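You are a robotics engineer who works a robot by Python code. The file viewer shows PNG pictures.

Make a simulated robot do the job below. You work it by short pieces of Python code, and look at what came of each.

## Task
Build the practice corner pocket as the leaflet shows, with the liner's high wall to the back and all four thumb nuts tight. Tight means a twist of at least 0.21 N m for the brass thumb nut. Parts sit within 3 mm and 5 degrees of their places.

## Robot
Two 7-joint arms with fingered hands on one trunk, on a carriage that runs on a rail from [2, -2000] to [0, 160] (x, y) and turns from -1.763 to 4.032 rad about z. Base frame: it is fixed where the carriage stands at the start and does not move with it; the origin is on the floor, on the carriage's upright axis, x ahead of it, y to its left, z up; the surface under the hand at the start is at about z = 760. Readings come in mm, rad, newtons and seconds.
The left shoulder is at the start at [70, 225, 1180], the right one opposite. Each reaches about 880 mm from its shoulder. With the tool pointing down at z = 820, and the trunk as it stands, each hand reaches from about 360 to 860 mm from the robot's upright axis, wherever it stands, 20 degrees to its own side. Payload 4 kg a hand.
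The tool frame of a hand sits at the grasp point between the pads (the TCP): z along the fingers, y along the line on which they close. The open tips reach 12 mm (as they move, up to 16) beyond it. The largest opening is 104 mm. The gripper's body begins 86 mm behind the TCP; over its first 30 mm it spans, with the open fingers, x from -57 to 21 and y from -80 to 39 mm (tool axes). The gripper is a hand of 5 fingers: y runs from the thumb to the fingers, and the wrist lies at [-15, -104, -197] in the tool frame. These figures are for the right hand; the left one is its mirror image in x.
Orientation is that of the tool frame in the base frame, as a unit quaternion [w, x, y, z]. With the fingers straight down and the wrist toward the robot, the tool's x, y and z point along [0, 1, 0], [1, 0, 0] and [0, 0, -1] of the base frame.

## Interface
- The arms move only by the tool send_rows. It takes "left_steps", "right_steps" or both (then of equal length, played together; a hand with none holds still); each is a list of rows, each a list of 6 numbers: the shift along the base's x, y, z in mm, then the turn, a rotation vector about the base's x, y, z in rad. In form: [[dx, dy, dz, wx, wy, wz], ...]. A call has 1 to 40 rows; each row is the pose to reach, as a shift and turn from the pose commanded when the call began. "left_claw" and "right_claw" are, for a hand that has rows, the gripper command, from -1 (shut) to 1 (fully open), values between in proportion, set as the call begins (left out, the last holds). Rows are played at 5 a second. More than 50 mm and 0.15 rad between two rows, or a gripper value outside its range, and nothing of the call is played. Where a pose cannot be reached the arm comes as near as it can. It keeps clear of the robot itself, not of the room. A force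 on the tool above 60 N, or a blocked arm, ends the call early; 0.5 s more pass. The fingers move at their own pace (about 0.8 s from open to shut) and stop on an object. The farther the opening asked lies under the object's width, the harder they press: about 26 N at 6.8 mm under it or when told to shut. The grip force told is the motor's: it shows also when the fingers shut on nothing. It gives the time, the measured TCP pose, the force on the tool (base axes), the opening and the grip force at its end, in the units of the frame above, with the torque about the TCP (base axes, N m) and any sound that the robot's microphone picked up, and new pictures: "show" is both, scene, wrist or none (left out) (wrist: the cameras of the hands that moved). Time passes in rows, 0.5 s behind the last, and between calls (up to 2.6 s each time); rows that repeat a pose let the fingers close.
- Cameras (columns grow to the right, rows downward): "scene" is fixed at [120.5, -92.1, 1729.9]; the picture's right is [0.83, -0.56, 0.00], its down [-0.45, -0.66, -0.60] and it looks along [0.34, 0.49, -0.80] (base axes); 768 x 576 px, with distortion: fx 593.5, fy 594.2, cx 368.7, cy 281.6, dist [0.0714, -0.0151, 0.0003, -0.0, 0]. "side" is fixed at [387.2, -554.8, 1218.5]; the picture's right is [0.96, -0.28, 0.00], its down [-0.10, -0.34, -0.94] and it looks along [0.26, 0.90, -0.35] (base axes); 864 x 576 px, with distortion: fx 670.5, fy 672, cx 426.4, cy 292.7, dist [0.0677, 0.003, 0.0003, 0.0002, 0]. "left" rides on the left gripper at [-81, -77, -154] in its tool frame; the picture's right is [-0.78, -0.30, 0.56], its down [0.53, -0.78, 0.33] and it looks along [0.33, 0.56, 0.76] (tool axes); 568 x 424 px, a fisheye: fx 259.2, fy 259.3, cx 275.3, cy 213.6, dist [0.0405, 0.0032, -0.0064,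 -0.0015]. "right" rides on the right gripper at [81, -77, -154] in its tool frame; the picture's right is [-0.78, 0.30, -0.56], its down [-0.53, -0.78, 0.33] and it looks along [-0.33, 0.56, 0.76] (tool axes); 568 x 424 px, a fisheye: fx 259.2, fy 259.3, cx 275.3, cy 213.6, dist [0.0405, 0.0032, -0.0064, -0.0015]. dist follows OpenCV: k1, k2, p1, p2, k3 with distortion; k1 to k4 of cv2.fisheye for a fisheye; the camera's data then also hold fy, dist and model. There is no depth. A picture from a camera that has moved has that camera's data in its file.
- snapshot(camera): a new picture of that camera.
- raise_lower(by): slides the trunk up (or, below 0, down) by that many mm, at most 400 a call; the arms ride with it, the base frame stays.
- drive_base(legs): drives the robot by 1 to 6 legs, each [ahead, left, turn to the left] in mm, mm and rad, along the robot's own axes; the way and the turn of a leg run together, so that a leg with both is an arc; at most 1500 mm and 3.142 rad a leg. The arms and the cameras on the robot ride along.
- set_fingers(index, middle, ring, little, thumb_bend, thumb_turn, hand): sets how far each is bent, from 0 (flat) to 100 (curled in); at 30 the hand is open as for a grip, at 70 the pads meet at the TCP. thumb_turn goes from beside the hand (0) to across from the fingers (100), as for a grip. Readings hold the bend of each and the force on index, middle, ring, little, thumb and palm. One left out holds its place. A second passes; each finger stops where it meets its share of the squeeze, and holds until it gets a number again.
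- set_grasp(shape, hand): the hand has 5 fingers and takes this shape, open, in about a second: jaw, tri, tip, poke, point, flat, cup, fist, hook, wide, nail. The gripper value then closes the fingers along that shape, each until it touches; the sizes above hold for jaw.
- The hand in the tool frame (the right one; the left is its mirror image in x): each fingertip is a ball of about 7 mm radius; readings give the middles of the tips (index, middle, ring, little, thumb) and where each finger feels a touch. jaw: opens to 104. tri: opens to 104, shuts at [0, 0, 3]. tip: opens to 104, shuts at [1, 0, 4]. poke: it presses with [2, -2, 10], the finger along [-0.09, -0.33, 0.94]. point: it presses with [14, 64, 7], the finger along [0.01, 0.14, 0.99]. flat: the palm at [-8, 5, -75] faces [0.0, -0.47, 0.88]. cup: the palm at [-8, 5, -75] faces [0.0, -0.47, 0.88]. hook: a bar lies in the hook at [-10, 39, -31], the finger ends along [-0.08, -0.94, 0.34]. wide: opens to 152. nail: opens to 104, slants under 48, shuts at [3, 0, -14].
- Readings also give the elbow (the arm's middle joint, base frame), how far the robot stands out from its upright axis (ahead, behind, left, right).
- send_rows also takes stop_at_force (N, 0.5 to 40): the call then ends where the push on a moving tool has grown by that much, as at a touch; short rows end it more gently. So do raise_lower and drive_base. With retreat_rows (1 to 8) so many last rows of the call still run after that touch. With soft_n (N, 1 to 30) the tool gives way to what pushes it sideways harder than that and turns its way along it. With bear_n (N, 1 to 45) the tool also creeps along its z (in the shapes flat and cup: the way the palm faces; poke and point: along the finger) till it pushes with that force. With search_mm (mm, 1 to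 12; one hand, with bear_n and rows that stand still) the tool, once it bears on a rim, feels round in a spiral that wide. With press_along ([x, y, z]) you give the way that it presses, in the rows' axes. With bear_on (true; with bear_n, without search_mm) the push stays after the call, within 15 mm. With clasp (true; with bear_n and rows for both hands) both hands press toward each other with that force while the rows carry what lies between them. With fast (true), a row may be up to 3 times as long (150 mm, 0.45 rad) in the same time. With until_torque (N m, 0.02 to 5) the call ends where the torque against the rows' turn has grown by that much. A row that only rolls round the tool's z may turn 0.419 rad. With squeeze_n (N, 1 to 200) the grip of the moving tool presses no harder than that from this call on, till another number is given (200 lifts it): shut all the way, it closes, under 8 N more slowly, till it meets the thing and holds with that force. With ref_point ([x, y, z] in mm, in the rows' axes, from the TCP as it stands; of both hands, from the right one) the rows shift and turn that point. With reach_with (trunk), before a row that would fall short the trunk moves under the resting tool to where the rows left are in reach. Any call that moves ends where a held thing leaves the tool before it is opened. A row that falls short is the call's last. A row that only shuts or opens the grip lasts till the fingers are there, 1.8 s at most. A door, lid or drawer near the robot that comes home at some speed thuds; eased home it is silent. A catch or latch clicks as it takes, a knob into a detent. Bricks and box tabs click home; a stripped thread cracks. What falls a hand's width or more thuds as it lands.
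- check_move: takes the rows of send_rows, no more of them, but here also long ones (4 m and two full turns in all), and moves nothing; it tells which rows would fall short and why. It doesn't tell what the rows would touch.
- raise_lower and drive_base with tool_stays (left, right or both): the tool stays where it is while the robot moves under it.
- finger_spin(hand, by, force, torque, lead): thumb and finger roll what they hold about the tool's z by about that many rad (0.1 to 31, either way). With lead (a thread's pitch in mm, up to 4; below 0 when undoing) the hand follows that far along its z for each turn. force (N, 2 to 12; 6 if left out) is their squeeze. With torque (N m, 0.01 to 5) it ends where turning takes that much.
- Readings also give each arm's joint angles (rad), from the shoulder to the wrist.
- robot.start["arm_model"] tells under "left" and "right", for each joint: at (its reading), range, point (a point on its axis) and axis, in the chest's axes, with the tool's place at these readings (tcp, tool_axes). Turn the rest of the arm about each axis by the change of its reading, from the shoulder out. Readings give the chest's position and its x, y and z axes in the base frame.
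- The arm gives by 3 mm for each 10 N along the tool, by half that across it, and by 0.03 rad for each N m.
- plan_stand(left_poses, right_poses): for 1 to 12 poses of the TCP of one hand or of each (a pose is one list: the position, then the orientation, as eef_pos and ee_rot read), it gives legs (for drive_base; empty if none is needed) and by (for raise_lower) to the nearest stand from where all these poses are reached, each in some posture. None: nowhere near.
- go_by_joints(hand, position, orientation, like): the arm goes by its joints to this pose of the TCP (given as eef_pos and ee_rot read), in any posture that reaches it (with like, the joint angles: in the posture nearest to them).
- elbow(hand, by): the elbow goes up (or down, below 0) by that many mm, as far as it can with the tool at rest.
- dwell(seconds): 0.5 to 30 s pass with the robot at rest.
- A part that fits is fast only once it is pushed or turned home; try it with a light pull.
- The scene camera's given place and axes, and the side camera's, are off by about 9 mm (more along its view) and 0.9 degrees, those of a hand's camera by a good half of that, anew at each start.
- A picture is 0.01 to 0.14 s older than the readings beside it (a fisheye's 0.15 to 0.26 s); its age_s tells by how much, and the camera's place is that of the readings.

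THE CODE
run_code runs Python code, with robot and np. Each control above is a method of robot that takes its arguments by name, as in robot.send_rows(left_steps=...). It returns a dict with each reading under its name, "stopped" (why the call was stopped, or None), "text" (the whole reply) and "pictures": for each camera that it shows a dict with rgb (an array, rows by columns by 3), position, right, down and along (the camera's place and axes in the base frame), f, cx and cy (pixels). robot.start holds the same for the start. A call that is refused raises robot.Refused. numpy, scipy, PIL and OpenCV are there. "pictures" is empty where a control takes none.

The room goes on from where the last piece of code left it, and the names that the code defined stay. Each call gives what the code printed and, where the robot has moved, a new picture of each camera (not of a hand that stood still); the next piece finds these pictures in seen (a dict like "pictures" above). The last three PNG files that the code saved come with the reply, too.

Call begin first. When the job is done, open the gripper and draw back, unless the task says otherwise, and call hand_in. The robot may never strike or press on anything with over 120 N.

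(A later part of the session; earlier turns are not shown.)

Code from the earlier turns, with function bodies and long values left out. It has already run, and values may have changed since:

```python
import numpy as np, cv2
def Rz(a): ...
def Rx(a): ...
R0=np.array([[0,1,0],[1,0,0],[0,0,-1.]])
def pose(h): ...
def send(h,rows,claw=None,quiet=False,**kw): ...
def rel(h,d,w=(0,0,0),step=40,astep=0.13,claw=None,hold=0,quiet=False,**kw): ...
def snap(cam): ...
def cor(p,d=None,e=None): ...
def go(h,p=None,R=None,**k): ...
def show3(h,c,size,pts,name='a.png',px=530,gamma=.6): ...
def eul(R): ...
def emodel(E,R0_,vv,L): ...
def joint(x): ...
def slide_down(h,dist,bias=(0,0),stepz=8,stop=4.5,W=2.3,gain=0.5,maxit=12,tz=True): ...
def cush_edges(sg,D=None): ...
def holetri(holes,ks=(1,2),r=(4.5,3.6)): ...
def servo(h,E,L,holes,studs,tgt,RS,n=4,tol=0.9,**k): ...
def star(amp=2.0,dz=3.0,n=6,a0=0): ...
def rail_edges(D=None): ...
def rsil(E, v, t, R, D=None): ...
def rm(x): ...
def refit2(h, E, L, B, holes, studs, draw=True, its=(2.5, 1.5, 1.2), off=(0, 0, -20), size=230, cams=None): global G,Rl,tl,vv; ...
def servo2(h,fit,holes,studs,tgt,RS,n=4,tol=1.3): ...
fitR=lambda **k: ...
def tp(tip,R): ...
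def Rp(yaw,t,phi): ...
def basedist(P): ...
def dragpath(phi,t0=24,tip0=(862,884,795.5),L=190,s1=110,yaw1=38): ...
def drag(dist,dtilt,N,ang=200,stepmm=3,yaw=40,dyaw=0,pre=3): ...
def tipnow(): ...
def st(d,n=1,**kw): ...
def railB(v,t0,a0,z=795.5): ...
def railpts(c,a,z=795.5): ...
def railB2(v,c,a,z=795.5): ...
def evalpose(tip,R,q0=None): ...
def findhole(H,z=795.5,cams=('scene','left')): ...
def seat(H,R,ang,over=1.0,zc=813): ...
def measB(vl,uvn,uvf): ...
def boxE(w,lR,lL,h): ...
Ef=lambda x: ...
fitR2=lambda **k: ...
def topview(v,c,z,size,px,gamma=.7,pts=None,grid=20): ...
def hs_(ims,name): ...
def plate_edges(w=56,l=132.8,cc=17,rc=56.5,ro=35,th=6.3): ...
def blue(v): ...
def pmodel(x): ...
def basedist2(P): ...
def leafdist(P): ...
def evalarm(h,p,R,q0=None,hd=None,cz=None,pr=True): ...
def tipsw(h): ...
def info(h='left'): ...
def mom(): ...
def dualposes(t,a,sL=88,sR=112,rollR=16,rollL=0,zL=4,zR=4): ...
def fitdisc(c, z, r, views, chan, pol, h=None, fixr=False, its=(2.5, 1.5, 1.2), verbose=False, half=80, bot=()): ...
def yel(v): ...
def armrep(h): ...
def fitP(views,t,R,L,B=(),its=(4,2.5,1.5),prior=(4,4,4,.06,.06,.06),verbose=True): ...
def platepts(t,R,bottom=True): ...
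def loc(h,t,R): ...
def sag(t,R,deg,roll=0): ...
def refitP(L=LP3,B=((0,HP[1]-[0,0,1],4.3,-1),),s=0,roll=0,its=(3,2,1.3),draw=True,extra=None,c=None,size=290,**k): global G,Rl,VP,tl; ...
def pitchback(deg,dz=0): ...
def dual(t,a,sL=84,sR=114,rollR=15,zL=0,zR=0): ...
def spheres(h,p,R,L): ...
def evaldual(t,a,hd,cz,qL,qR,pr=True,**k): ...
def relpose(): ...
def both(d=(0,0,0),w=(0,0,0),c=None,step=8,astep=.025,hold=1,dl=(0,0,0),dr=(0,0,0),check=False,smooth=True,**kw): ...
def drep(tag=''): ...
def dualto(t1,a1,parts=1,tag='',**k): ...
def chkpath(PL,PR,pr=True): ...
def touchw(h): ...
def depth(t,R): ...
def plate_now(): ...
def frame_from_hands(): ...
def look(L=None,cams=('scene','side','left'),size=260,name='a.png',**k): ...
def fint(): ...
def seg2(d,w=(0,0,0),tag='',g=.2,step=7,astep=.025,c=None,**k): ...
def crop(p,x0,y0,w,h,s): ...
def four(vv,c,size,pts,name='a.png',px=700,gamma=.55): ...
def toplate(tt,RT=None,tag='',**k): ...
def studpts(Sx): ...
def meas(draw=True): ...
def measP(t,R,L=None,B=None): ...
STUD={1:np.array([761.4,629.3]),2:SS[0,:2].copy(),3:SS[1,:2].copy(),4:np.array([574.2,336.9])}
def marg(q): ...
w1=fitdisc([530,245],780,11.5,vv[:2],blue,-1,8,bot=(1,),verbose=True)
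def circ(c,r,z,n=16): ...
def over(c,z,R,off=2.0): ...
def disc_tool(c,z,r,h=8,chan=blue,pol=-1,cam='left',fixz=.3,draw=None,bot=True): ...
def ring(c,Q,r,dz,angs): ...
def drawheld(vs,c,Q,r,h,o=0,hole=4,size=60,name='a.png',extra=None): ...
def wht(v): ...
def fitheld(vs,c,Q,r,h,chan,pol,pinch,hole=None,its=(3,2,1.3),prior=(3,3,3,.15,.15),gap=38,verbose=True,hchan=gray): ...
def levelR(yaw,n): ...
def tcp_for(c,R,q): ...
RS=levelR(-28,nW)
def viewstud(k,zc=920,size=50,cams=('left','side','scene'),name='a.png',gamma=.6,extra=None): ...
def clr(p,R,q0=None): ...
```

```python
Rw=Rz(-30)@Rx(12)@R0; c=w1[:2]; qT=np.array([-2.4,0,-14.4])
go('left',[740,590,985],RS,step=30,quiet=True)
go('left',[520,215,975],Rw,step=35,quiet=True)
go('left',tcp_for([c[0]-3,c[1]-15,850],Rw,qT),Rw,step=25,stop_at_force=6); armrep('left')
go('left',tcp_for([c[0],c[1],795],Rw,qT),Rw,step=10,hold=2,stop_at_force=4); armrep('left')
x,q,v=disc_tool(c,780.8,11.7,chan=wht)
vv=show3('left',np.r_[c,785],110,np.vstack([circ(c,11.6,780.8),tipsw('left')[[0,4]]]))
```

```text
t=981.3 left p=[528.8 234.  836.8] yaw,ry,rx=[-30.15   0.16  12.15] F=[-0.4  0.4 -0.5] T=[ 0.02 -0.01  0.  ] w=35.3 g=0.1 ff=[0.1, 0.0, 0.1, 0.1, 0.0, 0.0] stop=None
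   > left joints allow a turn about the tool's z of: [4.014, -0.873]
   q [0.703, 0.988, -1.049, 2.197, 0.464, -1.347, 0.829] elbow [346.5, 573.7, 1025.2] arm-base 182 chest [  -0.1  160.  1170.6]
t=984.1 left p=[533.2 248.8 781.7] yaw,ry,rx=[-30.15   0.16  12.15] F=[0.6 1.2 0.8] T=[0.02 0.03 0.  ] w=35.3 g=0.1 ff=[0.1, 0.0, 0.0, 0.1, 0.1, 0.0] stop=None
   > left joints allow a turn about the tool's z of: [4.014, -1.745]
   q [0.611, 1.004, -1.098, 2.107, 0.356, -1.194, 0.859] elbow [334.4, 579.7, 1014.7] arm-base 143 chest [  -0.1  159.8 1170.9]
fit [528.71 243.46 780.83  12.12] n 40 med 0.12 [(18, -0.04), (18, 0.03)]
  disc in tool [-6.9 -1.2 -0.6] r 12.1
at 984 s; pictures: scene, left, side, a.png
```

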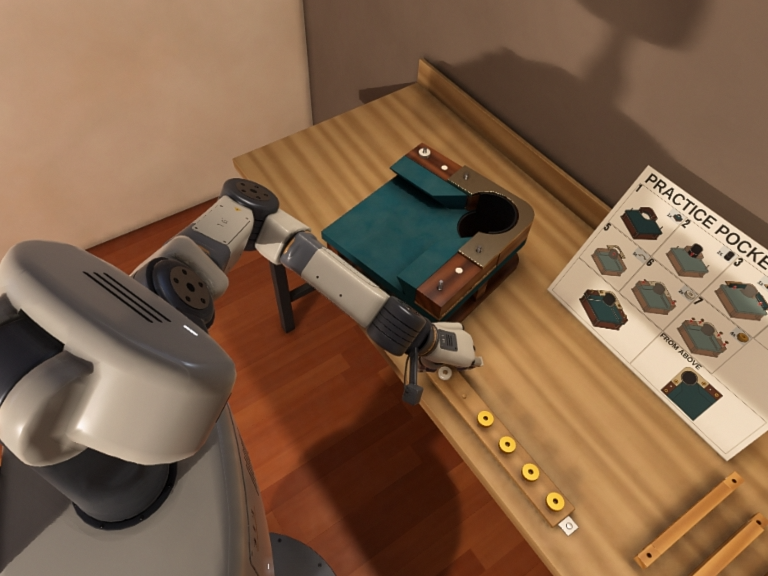

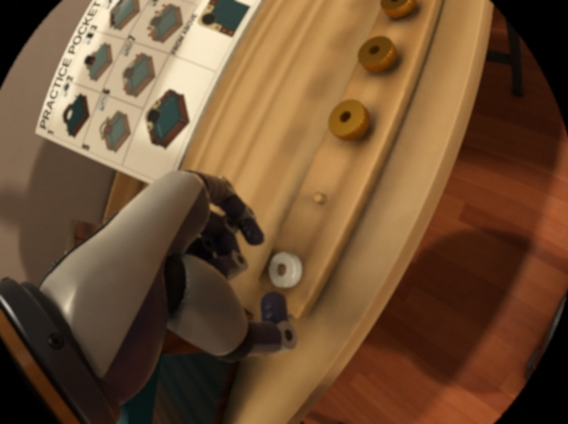

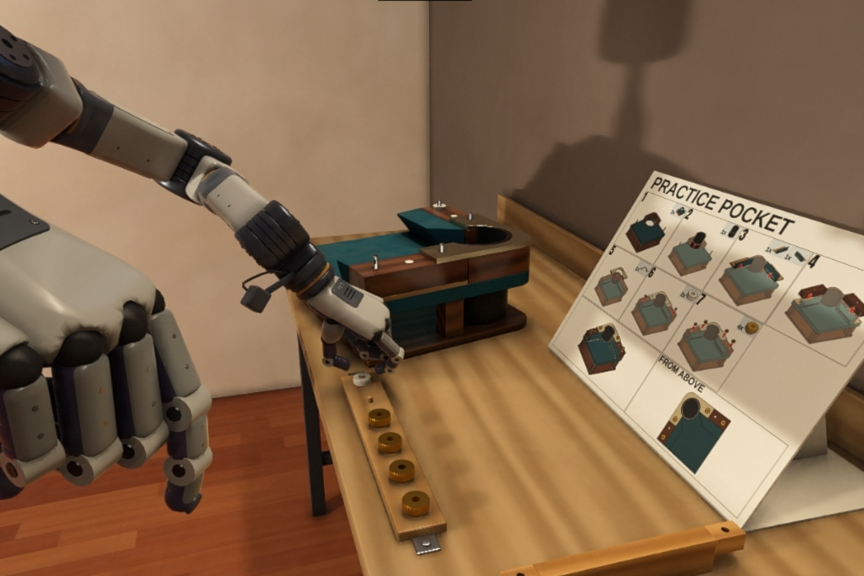

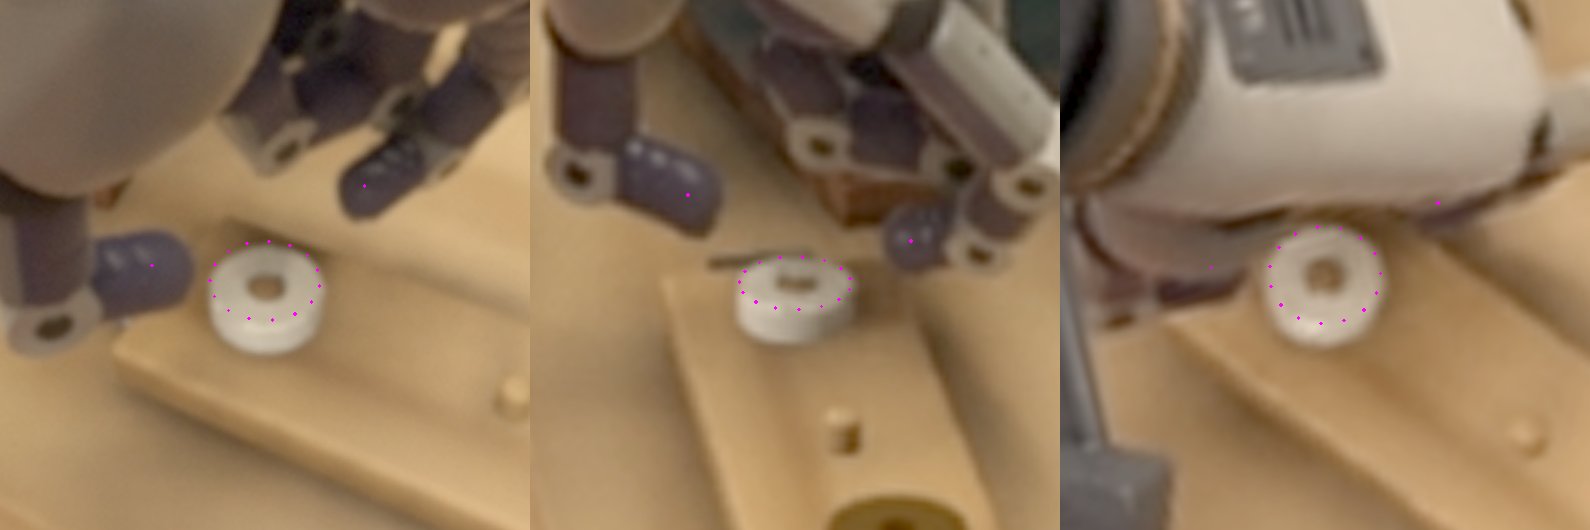

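```python
r=rel('left',[-.5,-.3,-9],step=4,hold=0,quiet=True,stop_at_force=3)
r=rel('left',[0,0,-10],step=.8,stop_at_force=2); r=send('left',[[0]*6]*2); info('left')
x,q,v=disc_tool(c,780.8,11.7,chan=wht)
```

```text
t=987.8 left p=[534.5 250.4 767.6] yaw,ry,rx=[-30.16   0.06  12.09] F=[-1.4 -0.5  0.6] T=[-0.01  0.   -0.03] w=35.9 g=0.0 ff=[1.0, 0.0, 0.0, 0.1, 0.2, 0.0] stop=stopped in row 11 (left hand): the force on the tool changed by as much as was asked; the commanded pose now lies on the row's line, as far along as the tool got
   > left joints allow a turn about the tool's z of: [4.014, -1.92]
   > stopped in row 11 (left hand): the force on the tool changed by as much as was asked; the commanded pose now lies on the row's line, as far along as the tool got
t=988.3 left p=[534.5 250.5 767.6] yaw,ry,rx=[-30.16   0.06  12.09] F=[-0.7 -0.4  0.6] T=[-0.06 -0.02  0.01] w=35.9 g=0.0 ff=[1.2, 0.1, 0.0, 0.1, 0.1, 0.0] stop=None
   > left joints allow a turn about the tool's z of: [4.014, -1.92]
   tips [-2.1, 24.8, -13.8] [-0.8, -24.9, -15.2] touch [[-5.7, 20.6, -6.4]]
fit [530.78 243.53 780.81  12.31] n 40 med 0.13 [(18, -0.07), (18, 0.07)]
  disc in tool [ -5.    0.3 -14.6] r 12.3
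at 988 s; pictures: scene, left, side
```

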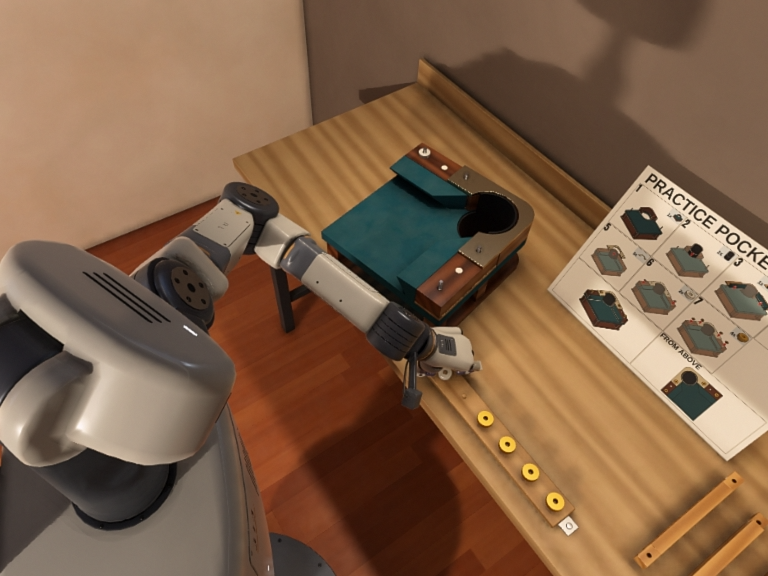

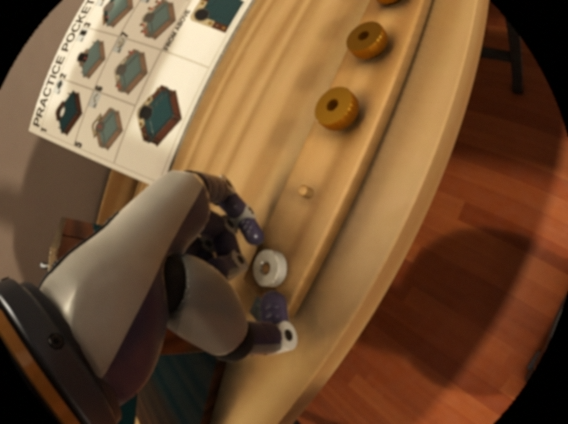

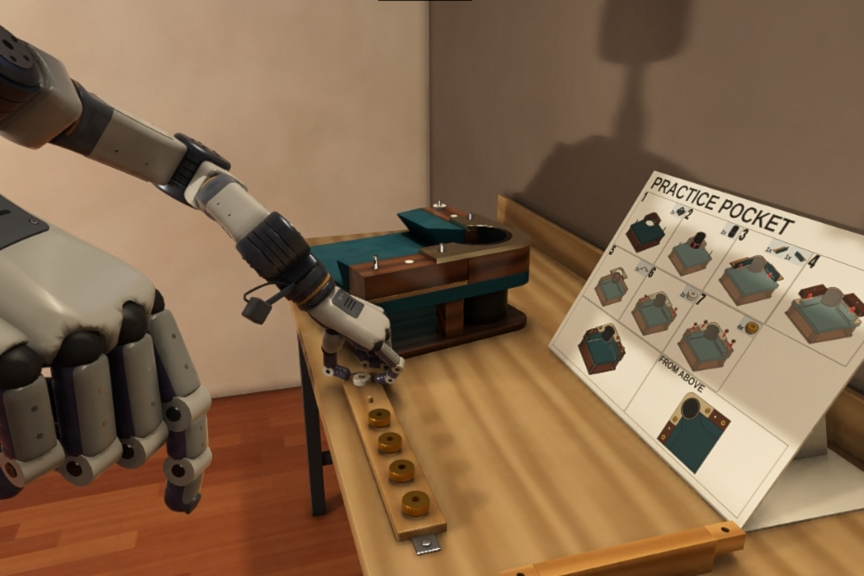

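```python
r=send('left',[[0,0,1.5,0,0,0],[-1.1,-1.9,1.5,0,0,0],[-1.1,-1.9,1.5,0,0,0],[-1.1,-1.9,0,0,0,0],[-1.1,-1.9,0,0,0,0]])
x,q,v=disc_tool(c,780.8,11.7,chan=wht)
r=send('left',[[0]*6]*2,bear_n=3,press_along=[0,0,-1])
r=send('left',[[0]*6]*6,claw=-1,squeeze_n=5,bear_n=3,press_along=[0,0,-1]); info('left')
r=rel('left',[0,0,12],step=3,hold=0); 
r=rel('left',[0,-6,20],step=8,hold=2); info('left')
p,R=pose('left'); cw=p+R@[-3,0,-15.3]
vv=show3('left',cw,70,np.vstack([circ(cw,11.7,cw[2]),tipsw('left')[[0,4]]]))
```

```text
t=989.6 left p=[531.4 247.9 767. ] yaw,ry,rx=[-30.15   0.16  12.15] F=[-0.1  0.3  0.4] T=[ 0.03 -0.04  0.03] w=35.9 g=0.0 ff=[0.3, 0.0, 0.0, 0.0, 0.0, 0.0] stop=None
   > left joints allow a turn about the tool's z of: [4.014, -1.92]
fit [529.29 244.4  780.8   12.18] n 40 med 0.11 [(18, -0.08), (18, 0.08)]
  disc in tool [ -1.1  -0.1 -14.4] r 12.2
t=990.2 left p=[532.7 247.2 766.1] yaw,ry,rx=[-30.05   0.17  11.89] F=[0.2 0.7 2.5] T=[-0.04 -0.04  0.04] w=35.7 g=0.2 ff=[2.6, 0.0, 0.0, 0.0, 0.0, 0.0] stop=None
   > left joints allow a turn about the tool's z of: [4.014, -1.92]
t=992.4 left p=[532.3 247.1 765.9] yaw,ry,rx=[-30.14   0.28  11.95] F=[-0.2 -0.7  2.5] T=[-0.06  0.01 -0.01] w=19.8 g=4.8 ff=[6.8, 0.0, 0.1, 0.0, 4.9, 0.0] stop=None
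   > left joints allow a turn about the tool's z of: [4.014, -1.92]
   tips [-2.7, 17.8, -13.2] [-3.1, -18.9, -15.6] touch [[-2.7, 11.4, -9.3], [-1.2, -12.5, -11.2]]
t=993.7 left p=[531.1 247.8 776.9] yaw,ry,rx=[-30.13   0.32  12.1 ] F=[-0.5  0.1 -0.5] T=[ 0.03 -0.02  0.02] w=19.3 g=3.5 ff=[3.4, 0.0, 0.0, 0.0, 3.3, 0.0] stop=None
   > left joints allow a turn about the tool's z of: [4.014, -1.745]
t=994.8 left p=[531.2 242.3 797.3] yaw,ry,rx=[-30.05   0.21  12.04] F=[ 0.1 -0.8  0.2] T=[0.   0.   0.01] w=19.2 g=3.0 ff=[3.2, 0.0, 0.1, 0.1, 3.1, 0.1] stop=None
   > left joints allow a turn about the tool's z of: [4.014, -1.047]
   tips [-2.7, 17.8, -13.2] [-3.1, -18.9, -15.6] touch [[-0.9, 12.0, -12.3], [-1.5, -11.8, -11.9]]
at 995 s; pictures: scene, left, side, a.png
```

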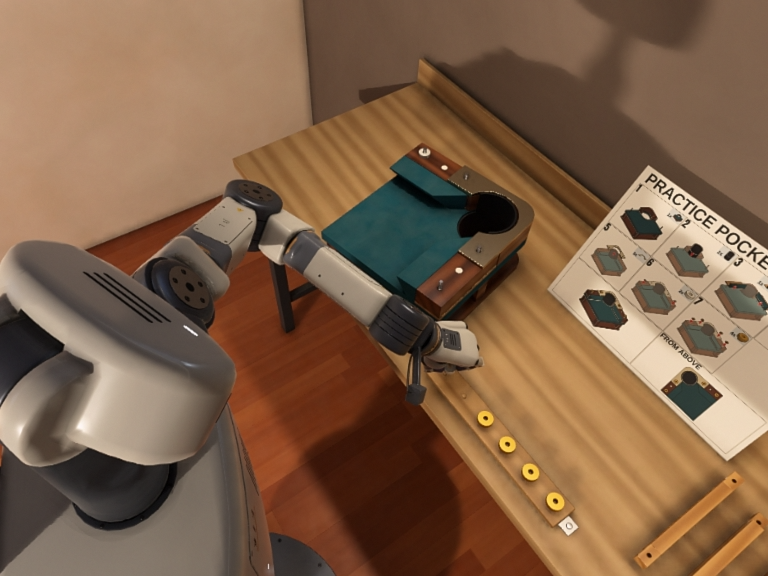

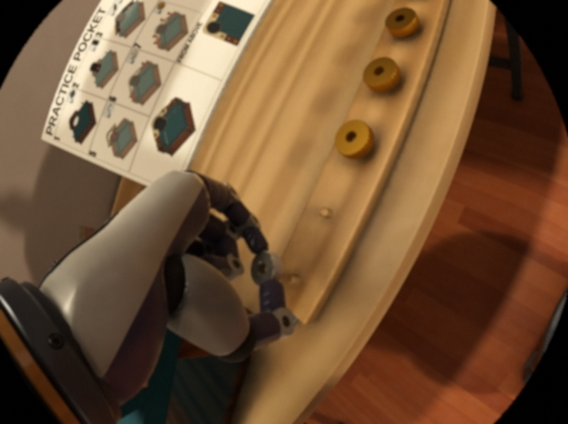

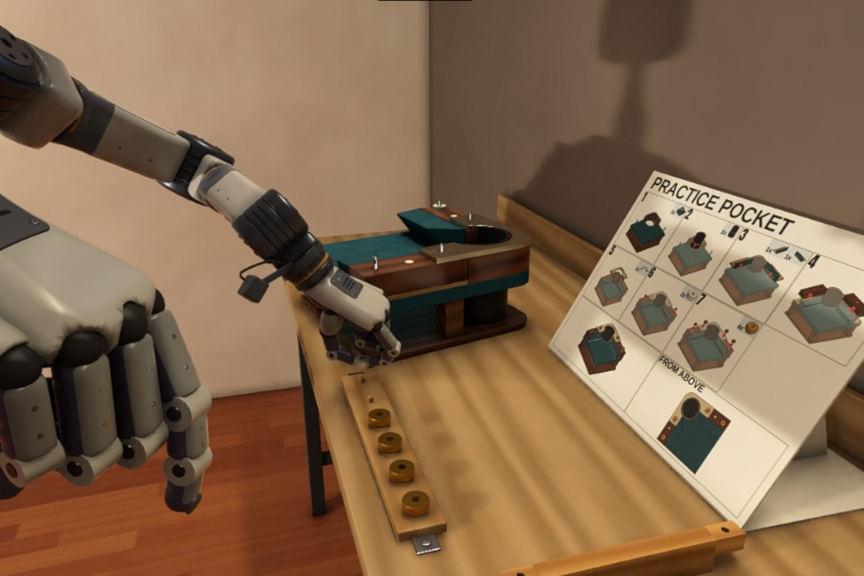

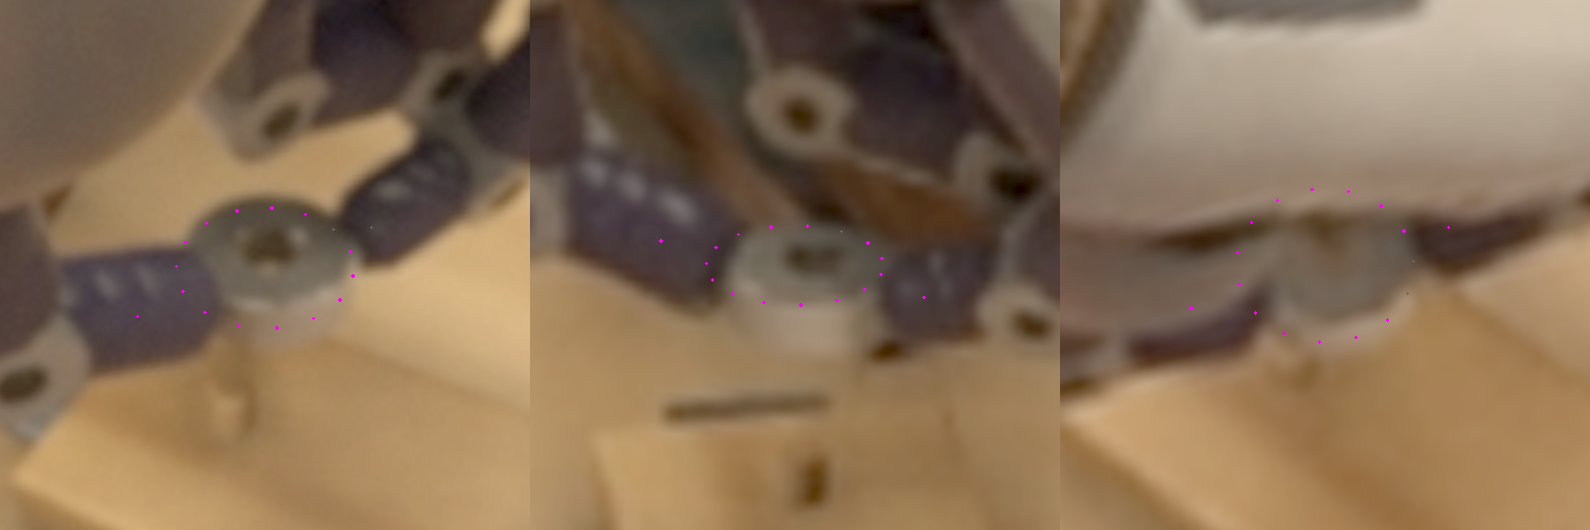

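```python
r=send('left',[[0]*6]*2,claw=-1,squeeze_n=5); info('left')
r=rel('left',[-3,-20,60],step=15,hold=0,quiet=True)
r=rel('left',[0,0,100],step=25,hold=0,quiet=True)
Rt=Rz(-45)@Rx(12)@R0
go('left',[560,300,960],Rt,step=20,hold=2); info('left'); armrep('left')
p,R=pose('left'); cw=p+R@[-.5,0,-15.3]
vv=[cor(snap(k)) for k in('left','side','scene')]
c1,Q1,o=fitheld(vv,cw,np.eye(3),11.9,7.8,wht,-1,-45,hole=4,prior=(2,2,1,.15,.15))
print('tool',R.T@(c1+o-p),R.T@Q1[:,2], 'tilt',np.degrees(np.arccos(Q1[2,2])))
drawheld(vv,c1,Q1,11.9,7.8,o)
```

```text
t=995.3 left p=[531.1 242.2 797. ] yaw,ry,rx=[-30.13   0.32  12.1 ] F=[ 0.5  0.6 -0.3] T=[ 0.02 -0.02 -0.02] w=19.2 g=3.4 ff=[3.2, 0.0, 0.0, 0.0, 3.1, 0.0] stop=None
   > left joints allow a turn about the tool's z of: [4.014, -1.047]
   tips [-2.7, 17.8, -13.2] [-3.1, -18.9, -15.6] touch [[-0.8, 11.2, -12.4], [-0.7, -11.8, -12.6]]
t=1000.2 left p=[560.7 298.3 959. ] yaw,ry,rx=[-44.73  -0.26  11.96] F=[ 0.1 -0.2 -0.3] T=[-0.01  0.01 -0.01] w=19.2 g=2.8 ff=[3.1, 0.0, 0.0, 0.0, 3.0, 0.0] stop=None
   > left joints allow a turn about the tool's z of: [3.491, -1.222]
   tips [-2.7, 17.8, -13.2] [-3.1, -18.9, -15.6] touch [[-1.6, 12.2, -11.8], [-1.0, -11.8, -12.5]]
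   q [0.82, 1.285, -0.789, 2.208, 1.037, -1.182, 0.34] elbow [316.6, 633.0, 1106.9] arm-base 258 chest [   0.1  157.9 1172.2]
fit [558.28 295.22 974.34  -0.02   0.12   2.18   3.18  -3.38] n 86 med 0.23 [(11, 0.06), (14, 0.15), (12, -0.02), (11, 0.12), (10, 0.22), (8, 0.07), (12, -0.01)]
tool [  2.38  -0.19 -11.72] [ 0.31  0.07 -0.95] tilt 7.1329048847471
at 1000 s; pictures: scene, left, side, a.png
```

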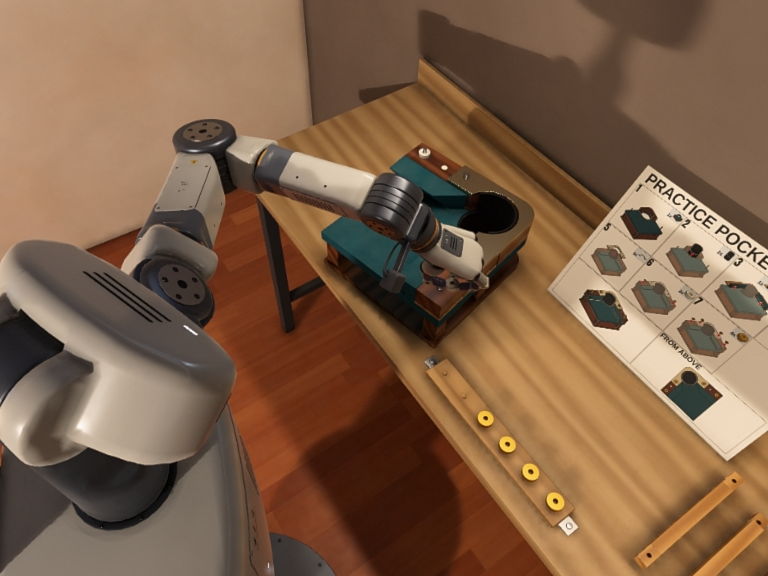

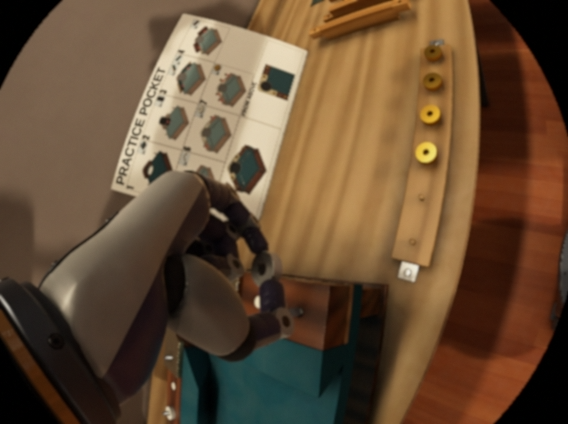

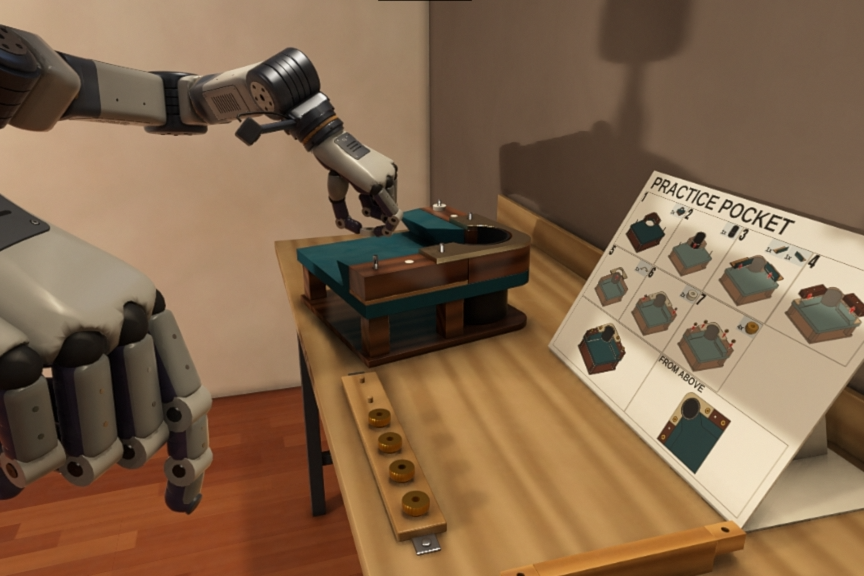

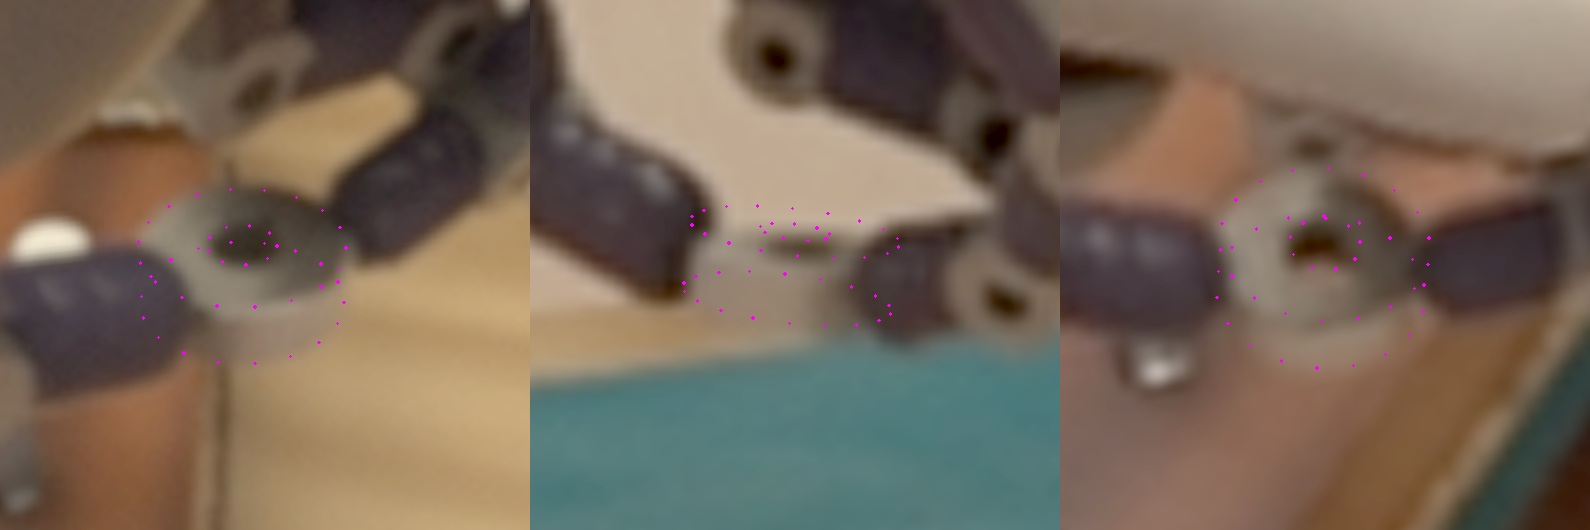

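```python
qW=np.array([1.2,-.2,-12.5]); nW=np.array([.29,.03,-.955]); nW/=np.linalg.norm(nW)
RS=levelR(-45,nW); print(eul(RS@R0.T))
go('left',tcp_for(np.r_[STUD[4],950],RS,qW),RS,step=15)
go('left',tcp_for(np.r_[STUD[4],934],RS,qW),RS,step=8,hold=2); armrep('left'); info('left')
vv=viewstud(4)
```

```text
[-45.26  -1.72  16.89]
t=1001.5 left p=[575.  338.7 938. ] yaw,ry,rx=[-45.06  -1.44  16.7 ] F=[-0.2  0.4 -0.8] T=[0.   0.   0.02] w=19.2 g=3.3 ff=[3.1, 0.0, 0.0, 0.0, 3.1, 0.1] stop=None
   > left joints allow a turn about the tool's z of: [3.491, -1.396]
t=1003.2 left p=[578.5 338.7 922.9] yaw,ry,rx=[-45.18  -1.84  16.8 ] F=[-0.7  1.  -0.4] T=[-0.01 -0.02  0.02] w=19.2 g=2.9 ff=[3.1, 0.0, 0.1, 0.0, 3.0, 0.0] stop=None
   > left joints allow a turn about the tool's z of: [3.491, -1.396]
   q [0.696, 1.388, -0.824, 2.176, 0.913, -0.97, 0.307] elbow [288.5, 654.1, 1125.0] arm-base 217 chest [   0.1  157.9 1172.2]
   tips [-2.7, 17.8, -13.2] [-3.1, -18.9, -15.6] touch [[-1.6, 12.0, -12.2], [-0.8, -12.0, -12.6]]
left right dir [ 0.25 -0.97]
side right dir [ 0.98 -0.2 ]
scene right dir [ 0.69 -0.72]
at 1003 s; pictures: scene, left, side, a.png
```

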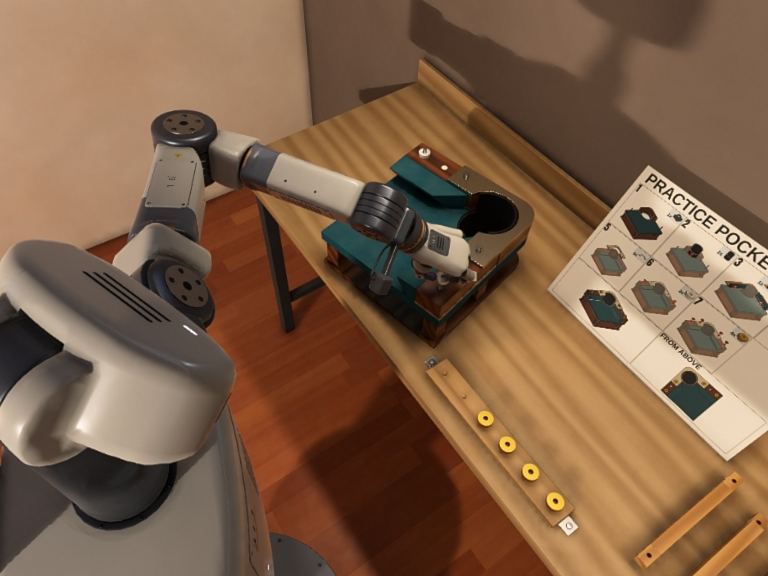

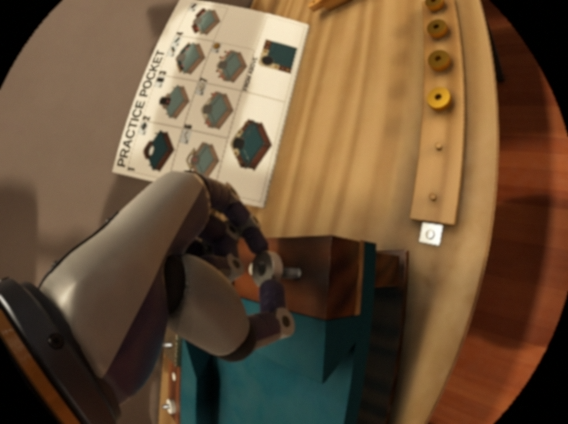

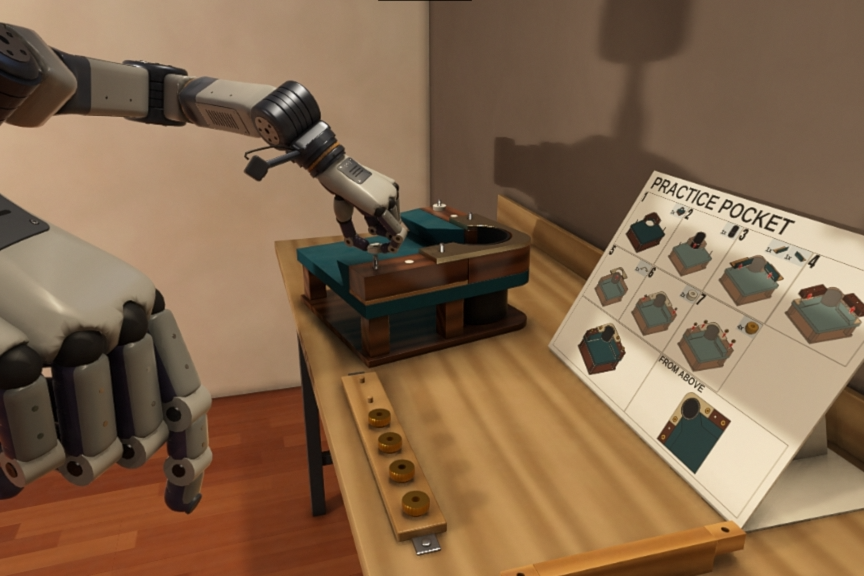

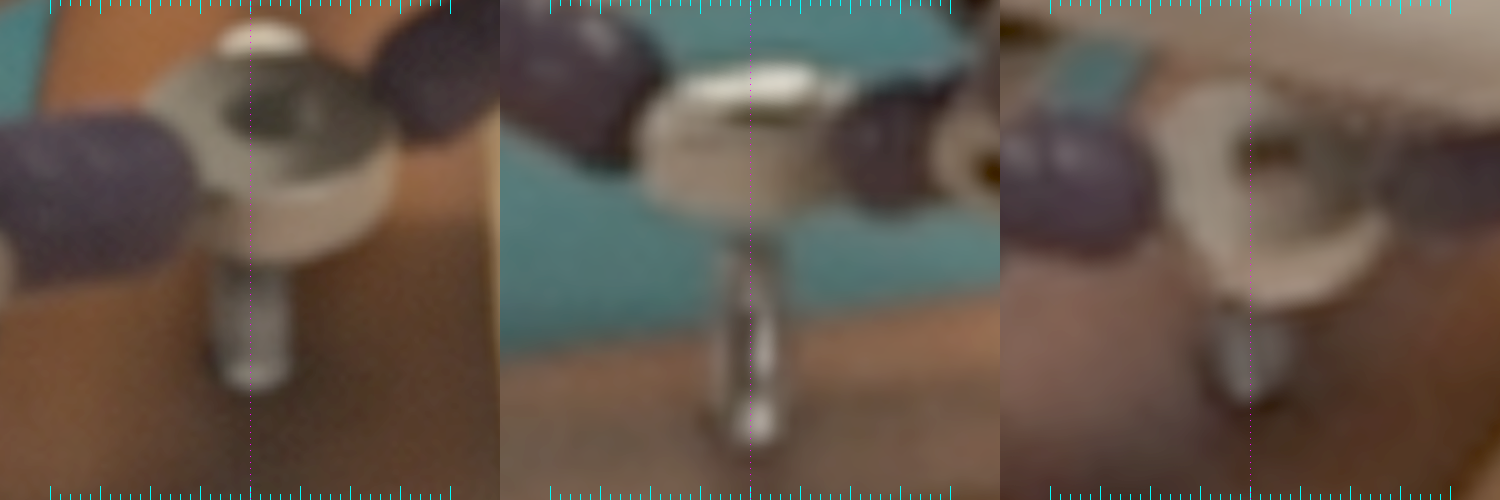

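```python
r=rel('left',[-.95,1.9,-3.5],step=2,hold=2)
vv=viewstud(4)
```

```text
t=1004.3 left p=[575.9 339.2 919. ] yaw,ry,rx=[-45.23  -1.83  16.79] F=[ 0.4 -0.2  0.4] T=[ 0.01 -0.01  0.  ] w=19.2 g=2.9 ff=[3.0, 0.1, 0.1, 0.0, 3.0, 0.0] stop=None
   > left joints allow a turn about the tool's z of: [3.491, -1.396]
left right dir [ 0.23 -0.97]
side right dir [ 0.98 -0.2 ]
scene right dir [ 0.69 -0.72]
at 1004 s; pictures: scene, left, side, a.png
```

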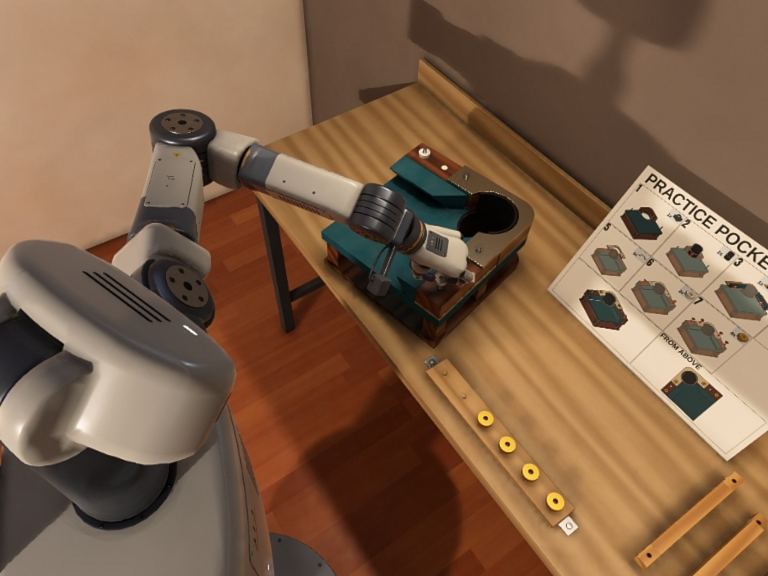

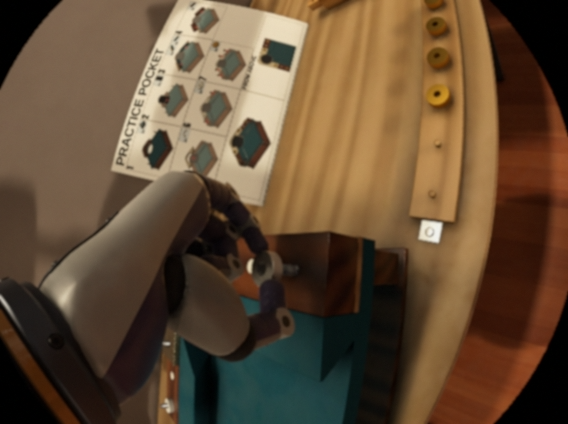

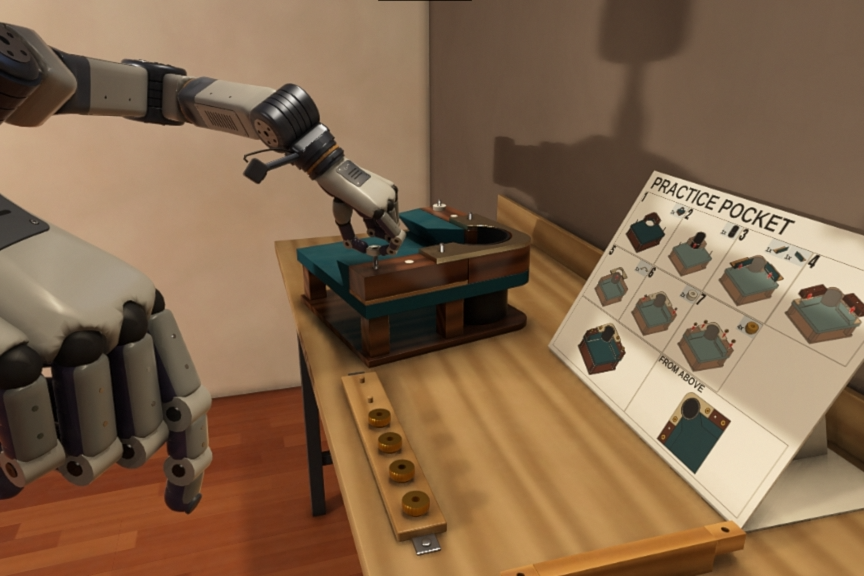

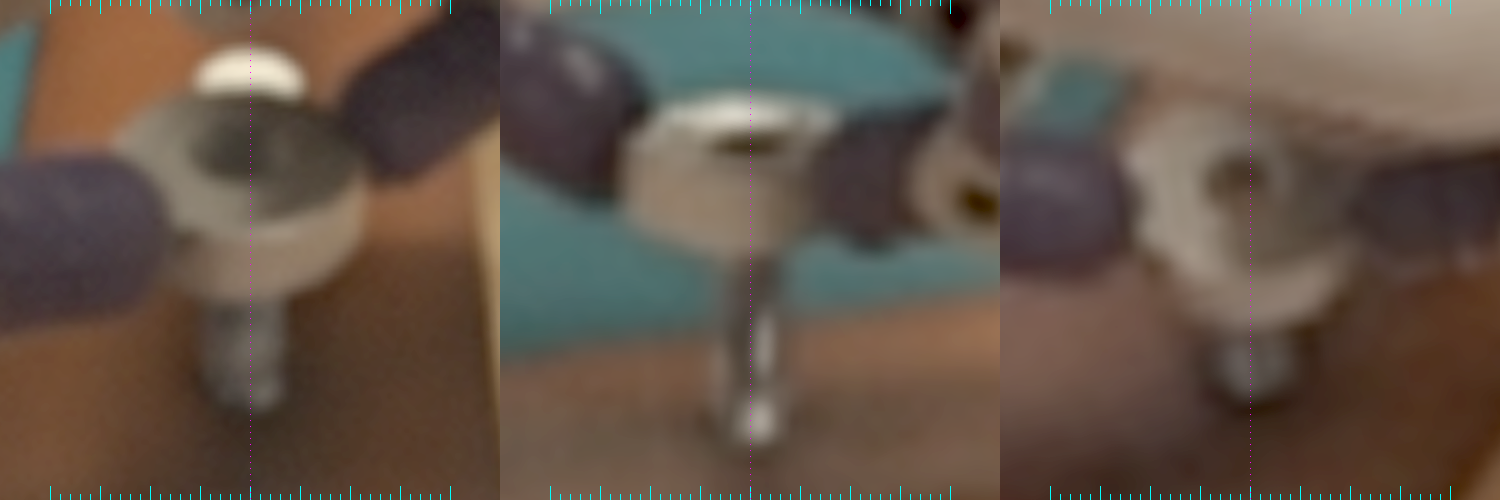

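```python
r=rel('left',[.65,-.4,-.5],step=2,hold=1,quiet=True)
r=rel('left',[0,0,-9],step=1,hold=1,stop_at_force=1.8); info('left')
vv=viewstud(4,915)
```

```text
t=1007.0 left p=[577.9 340.9 911. ] yaw,ry,rx=[-45.08  -1.85  16.79] F=[ 0.6  0.3 -0.6] T=[ 0.04  0.03 -0.04] w=19.2 g=3.0 ff=[3.2, 0.1, 0.1, 0.0, 3.1, 0.0] stop=None
   > left joints allow a turn about the tool's z of: [3.491, -1.396]
   tips [-2.7, 17.8, -13.2] [-3.1, -18.9, -15.6] touch [[-1.4, 11.4, -12.6], [-0.8, -12.0, -11.6]]
left right dir [ 0.24 -0.97]
side right dir [ 0.98 -0.2 ]
scene right dir [ 0.69 -0.72]
at 1007 s; pictures: scene, left, side, a.png
```

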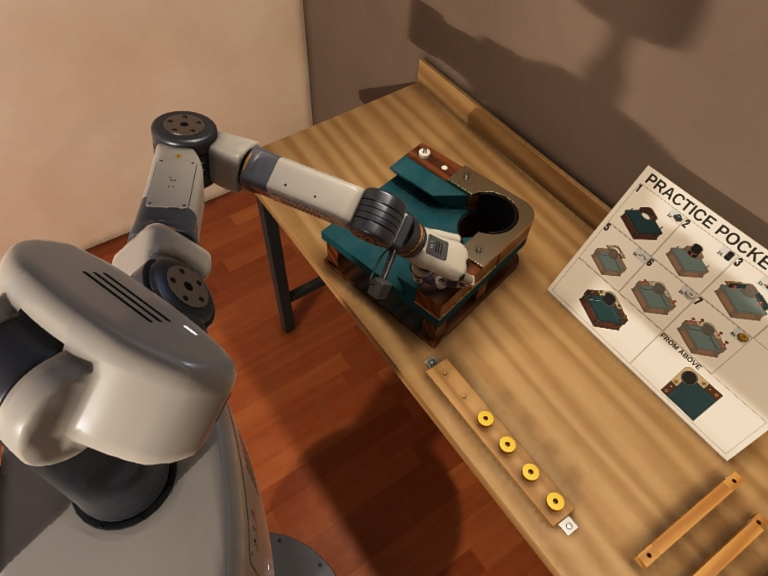

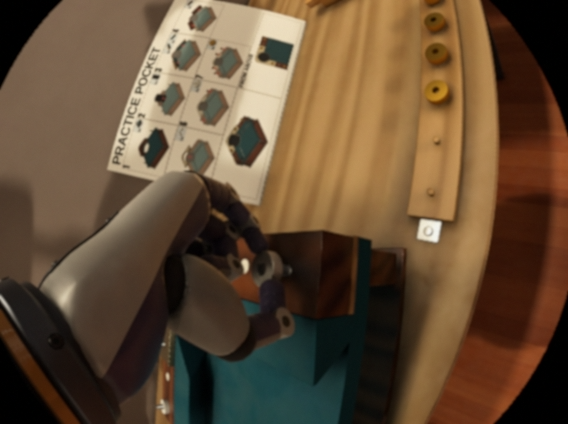

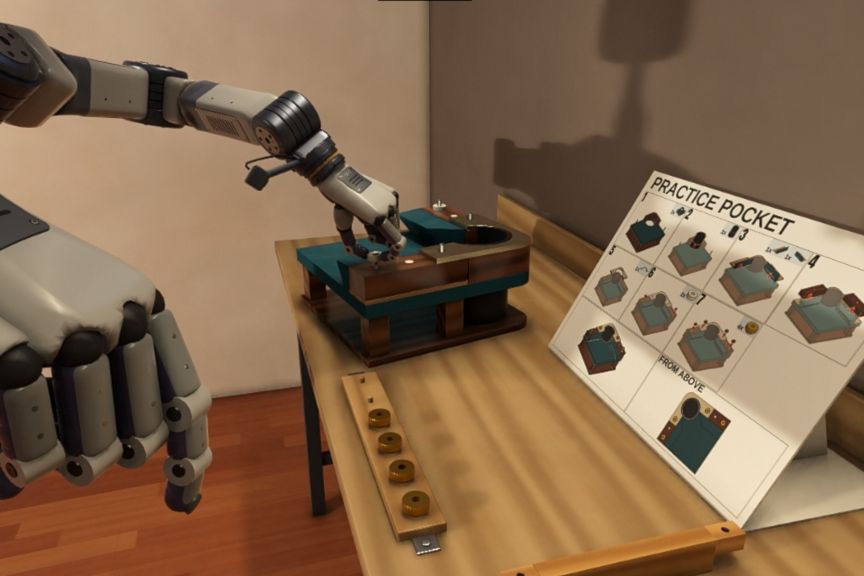

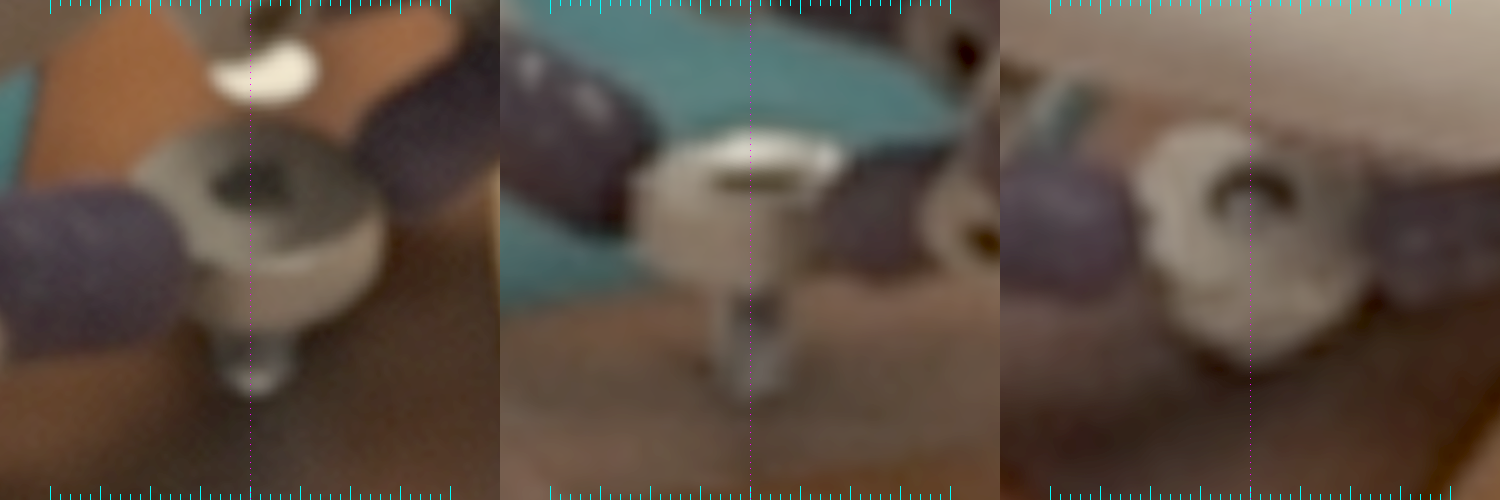

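```python
r=rel('left',[0,0,-16],step=1,hold=1,stop_at_force=1.8); info('left')
vv=viewstud(4,910,extra=np.vstack([circ(STUD[4],11.7,909),circ(STUD[4],11.7,901)]))
```

```text
t=1010.6 left p=[576.7 339.9 896.4] yaw,ry,rx=[-45.08  -1.85  16.79] F=[ 1.  -0.6  0.7] T=[ 0.03  0.01 -0.01] w=19.1 g=2.5 ff=[3.6, 0.0, 0.1, 0.0, 3.3, 0.1] stop=stopped in row 16 (left hand): the force on the tool changed by as much as was asked; the commanded pose now lies on the row's line, as far along as the tool got
   > left joints allow a turn about the tool's z of: [3.491, -1.396]
   > stopped in row 16 (left hand): the force on the tool changed by as much as was asked; the commanded pose now lies on the row's line, as far along as the tool got
   tips [-2.7, 17.8, -13.2] [-3.1, -18.9, -15.6] touch [[-1.9, 12.1, -11.4], [-1.2, -11.6, -12.0]]
left right dir [ 0.24 -0.97]
side right dir [ 0.98 -0.2 ]
scene right dir [ 0.69 -0.72]
at 1011 s; pictures: scene, left, side, a.png
```

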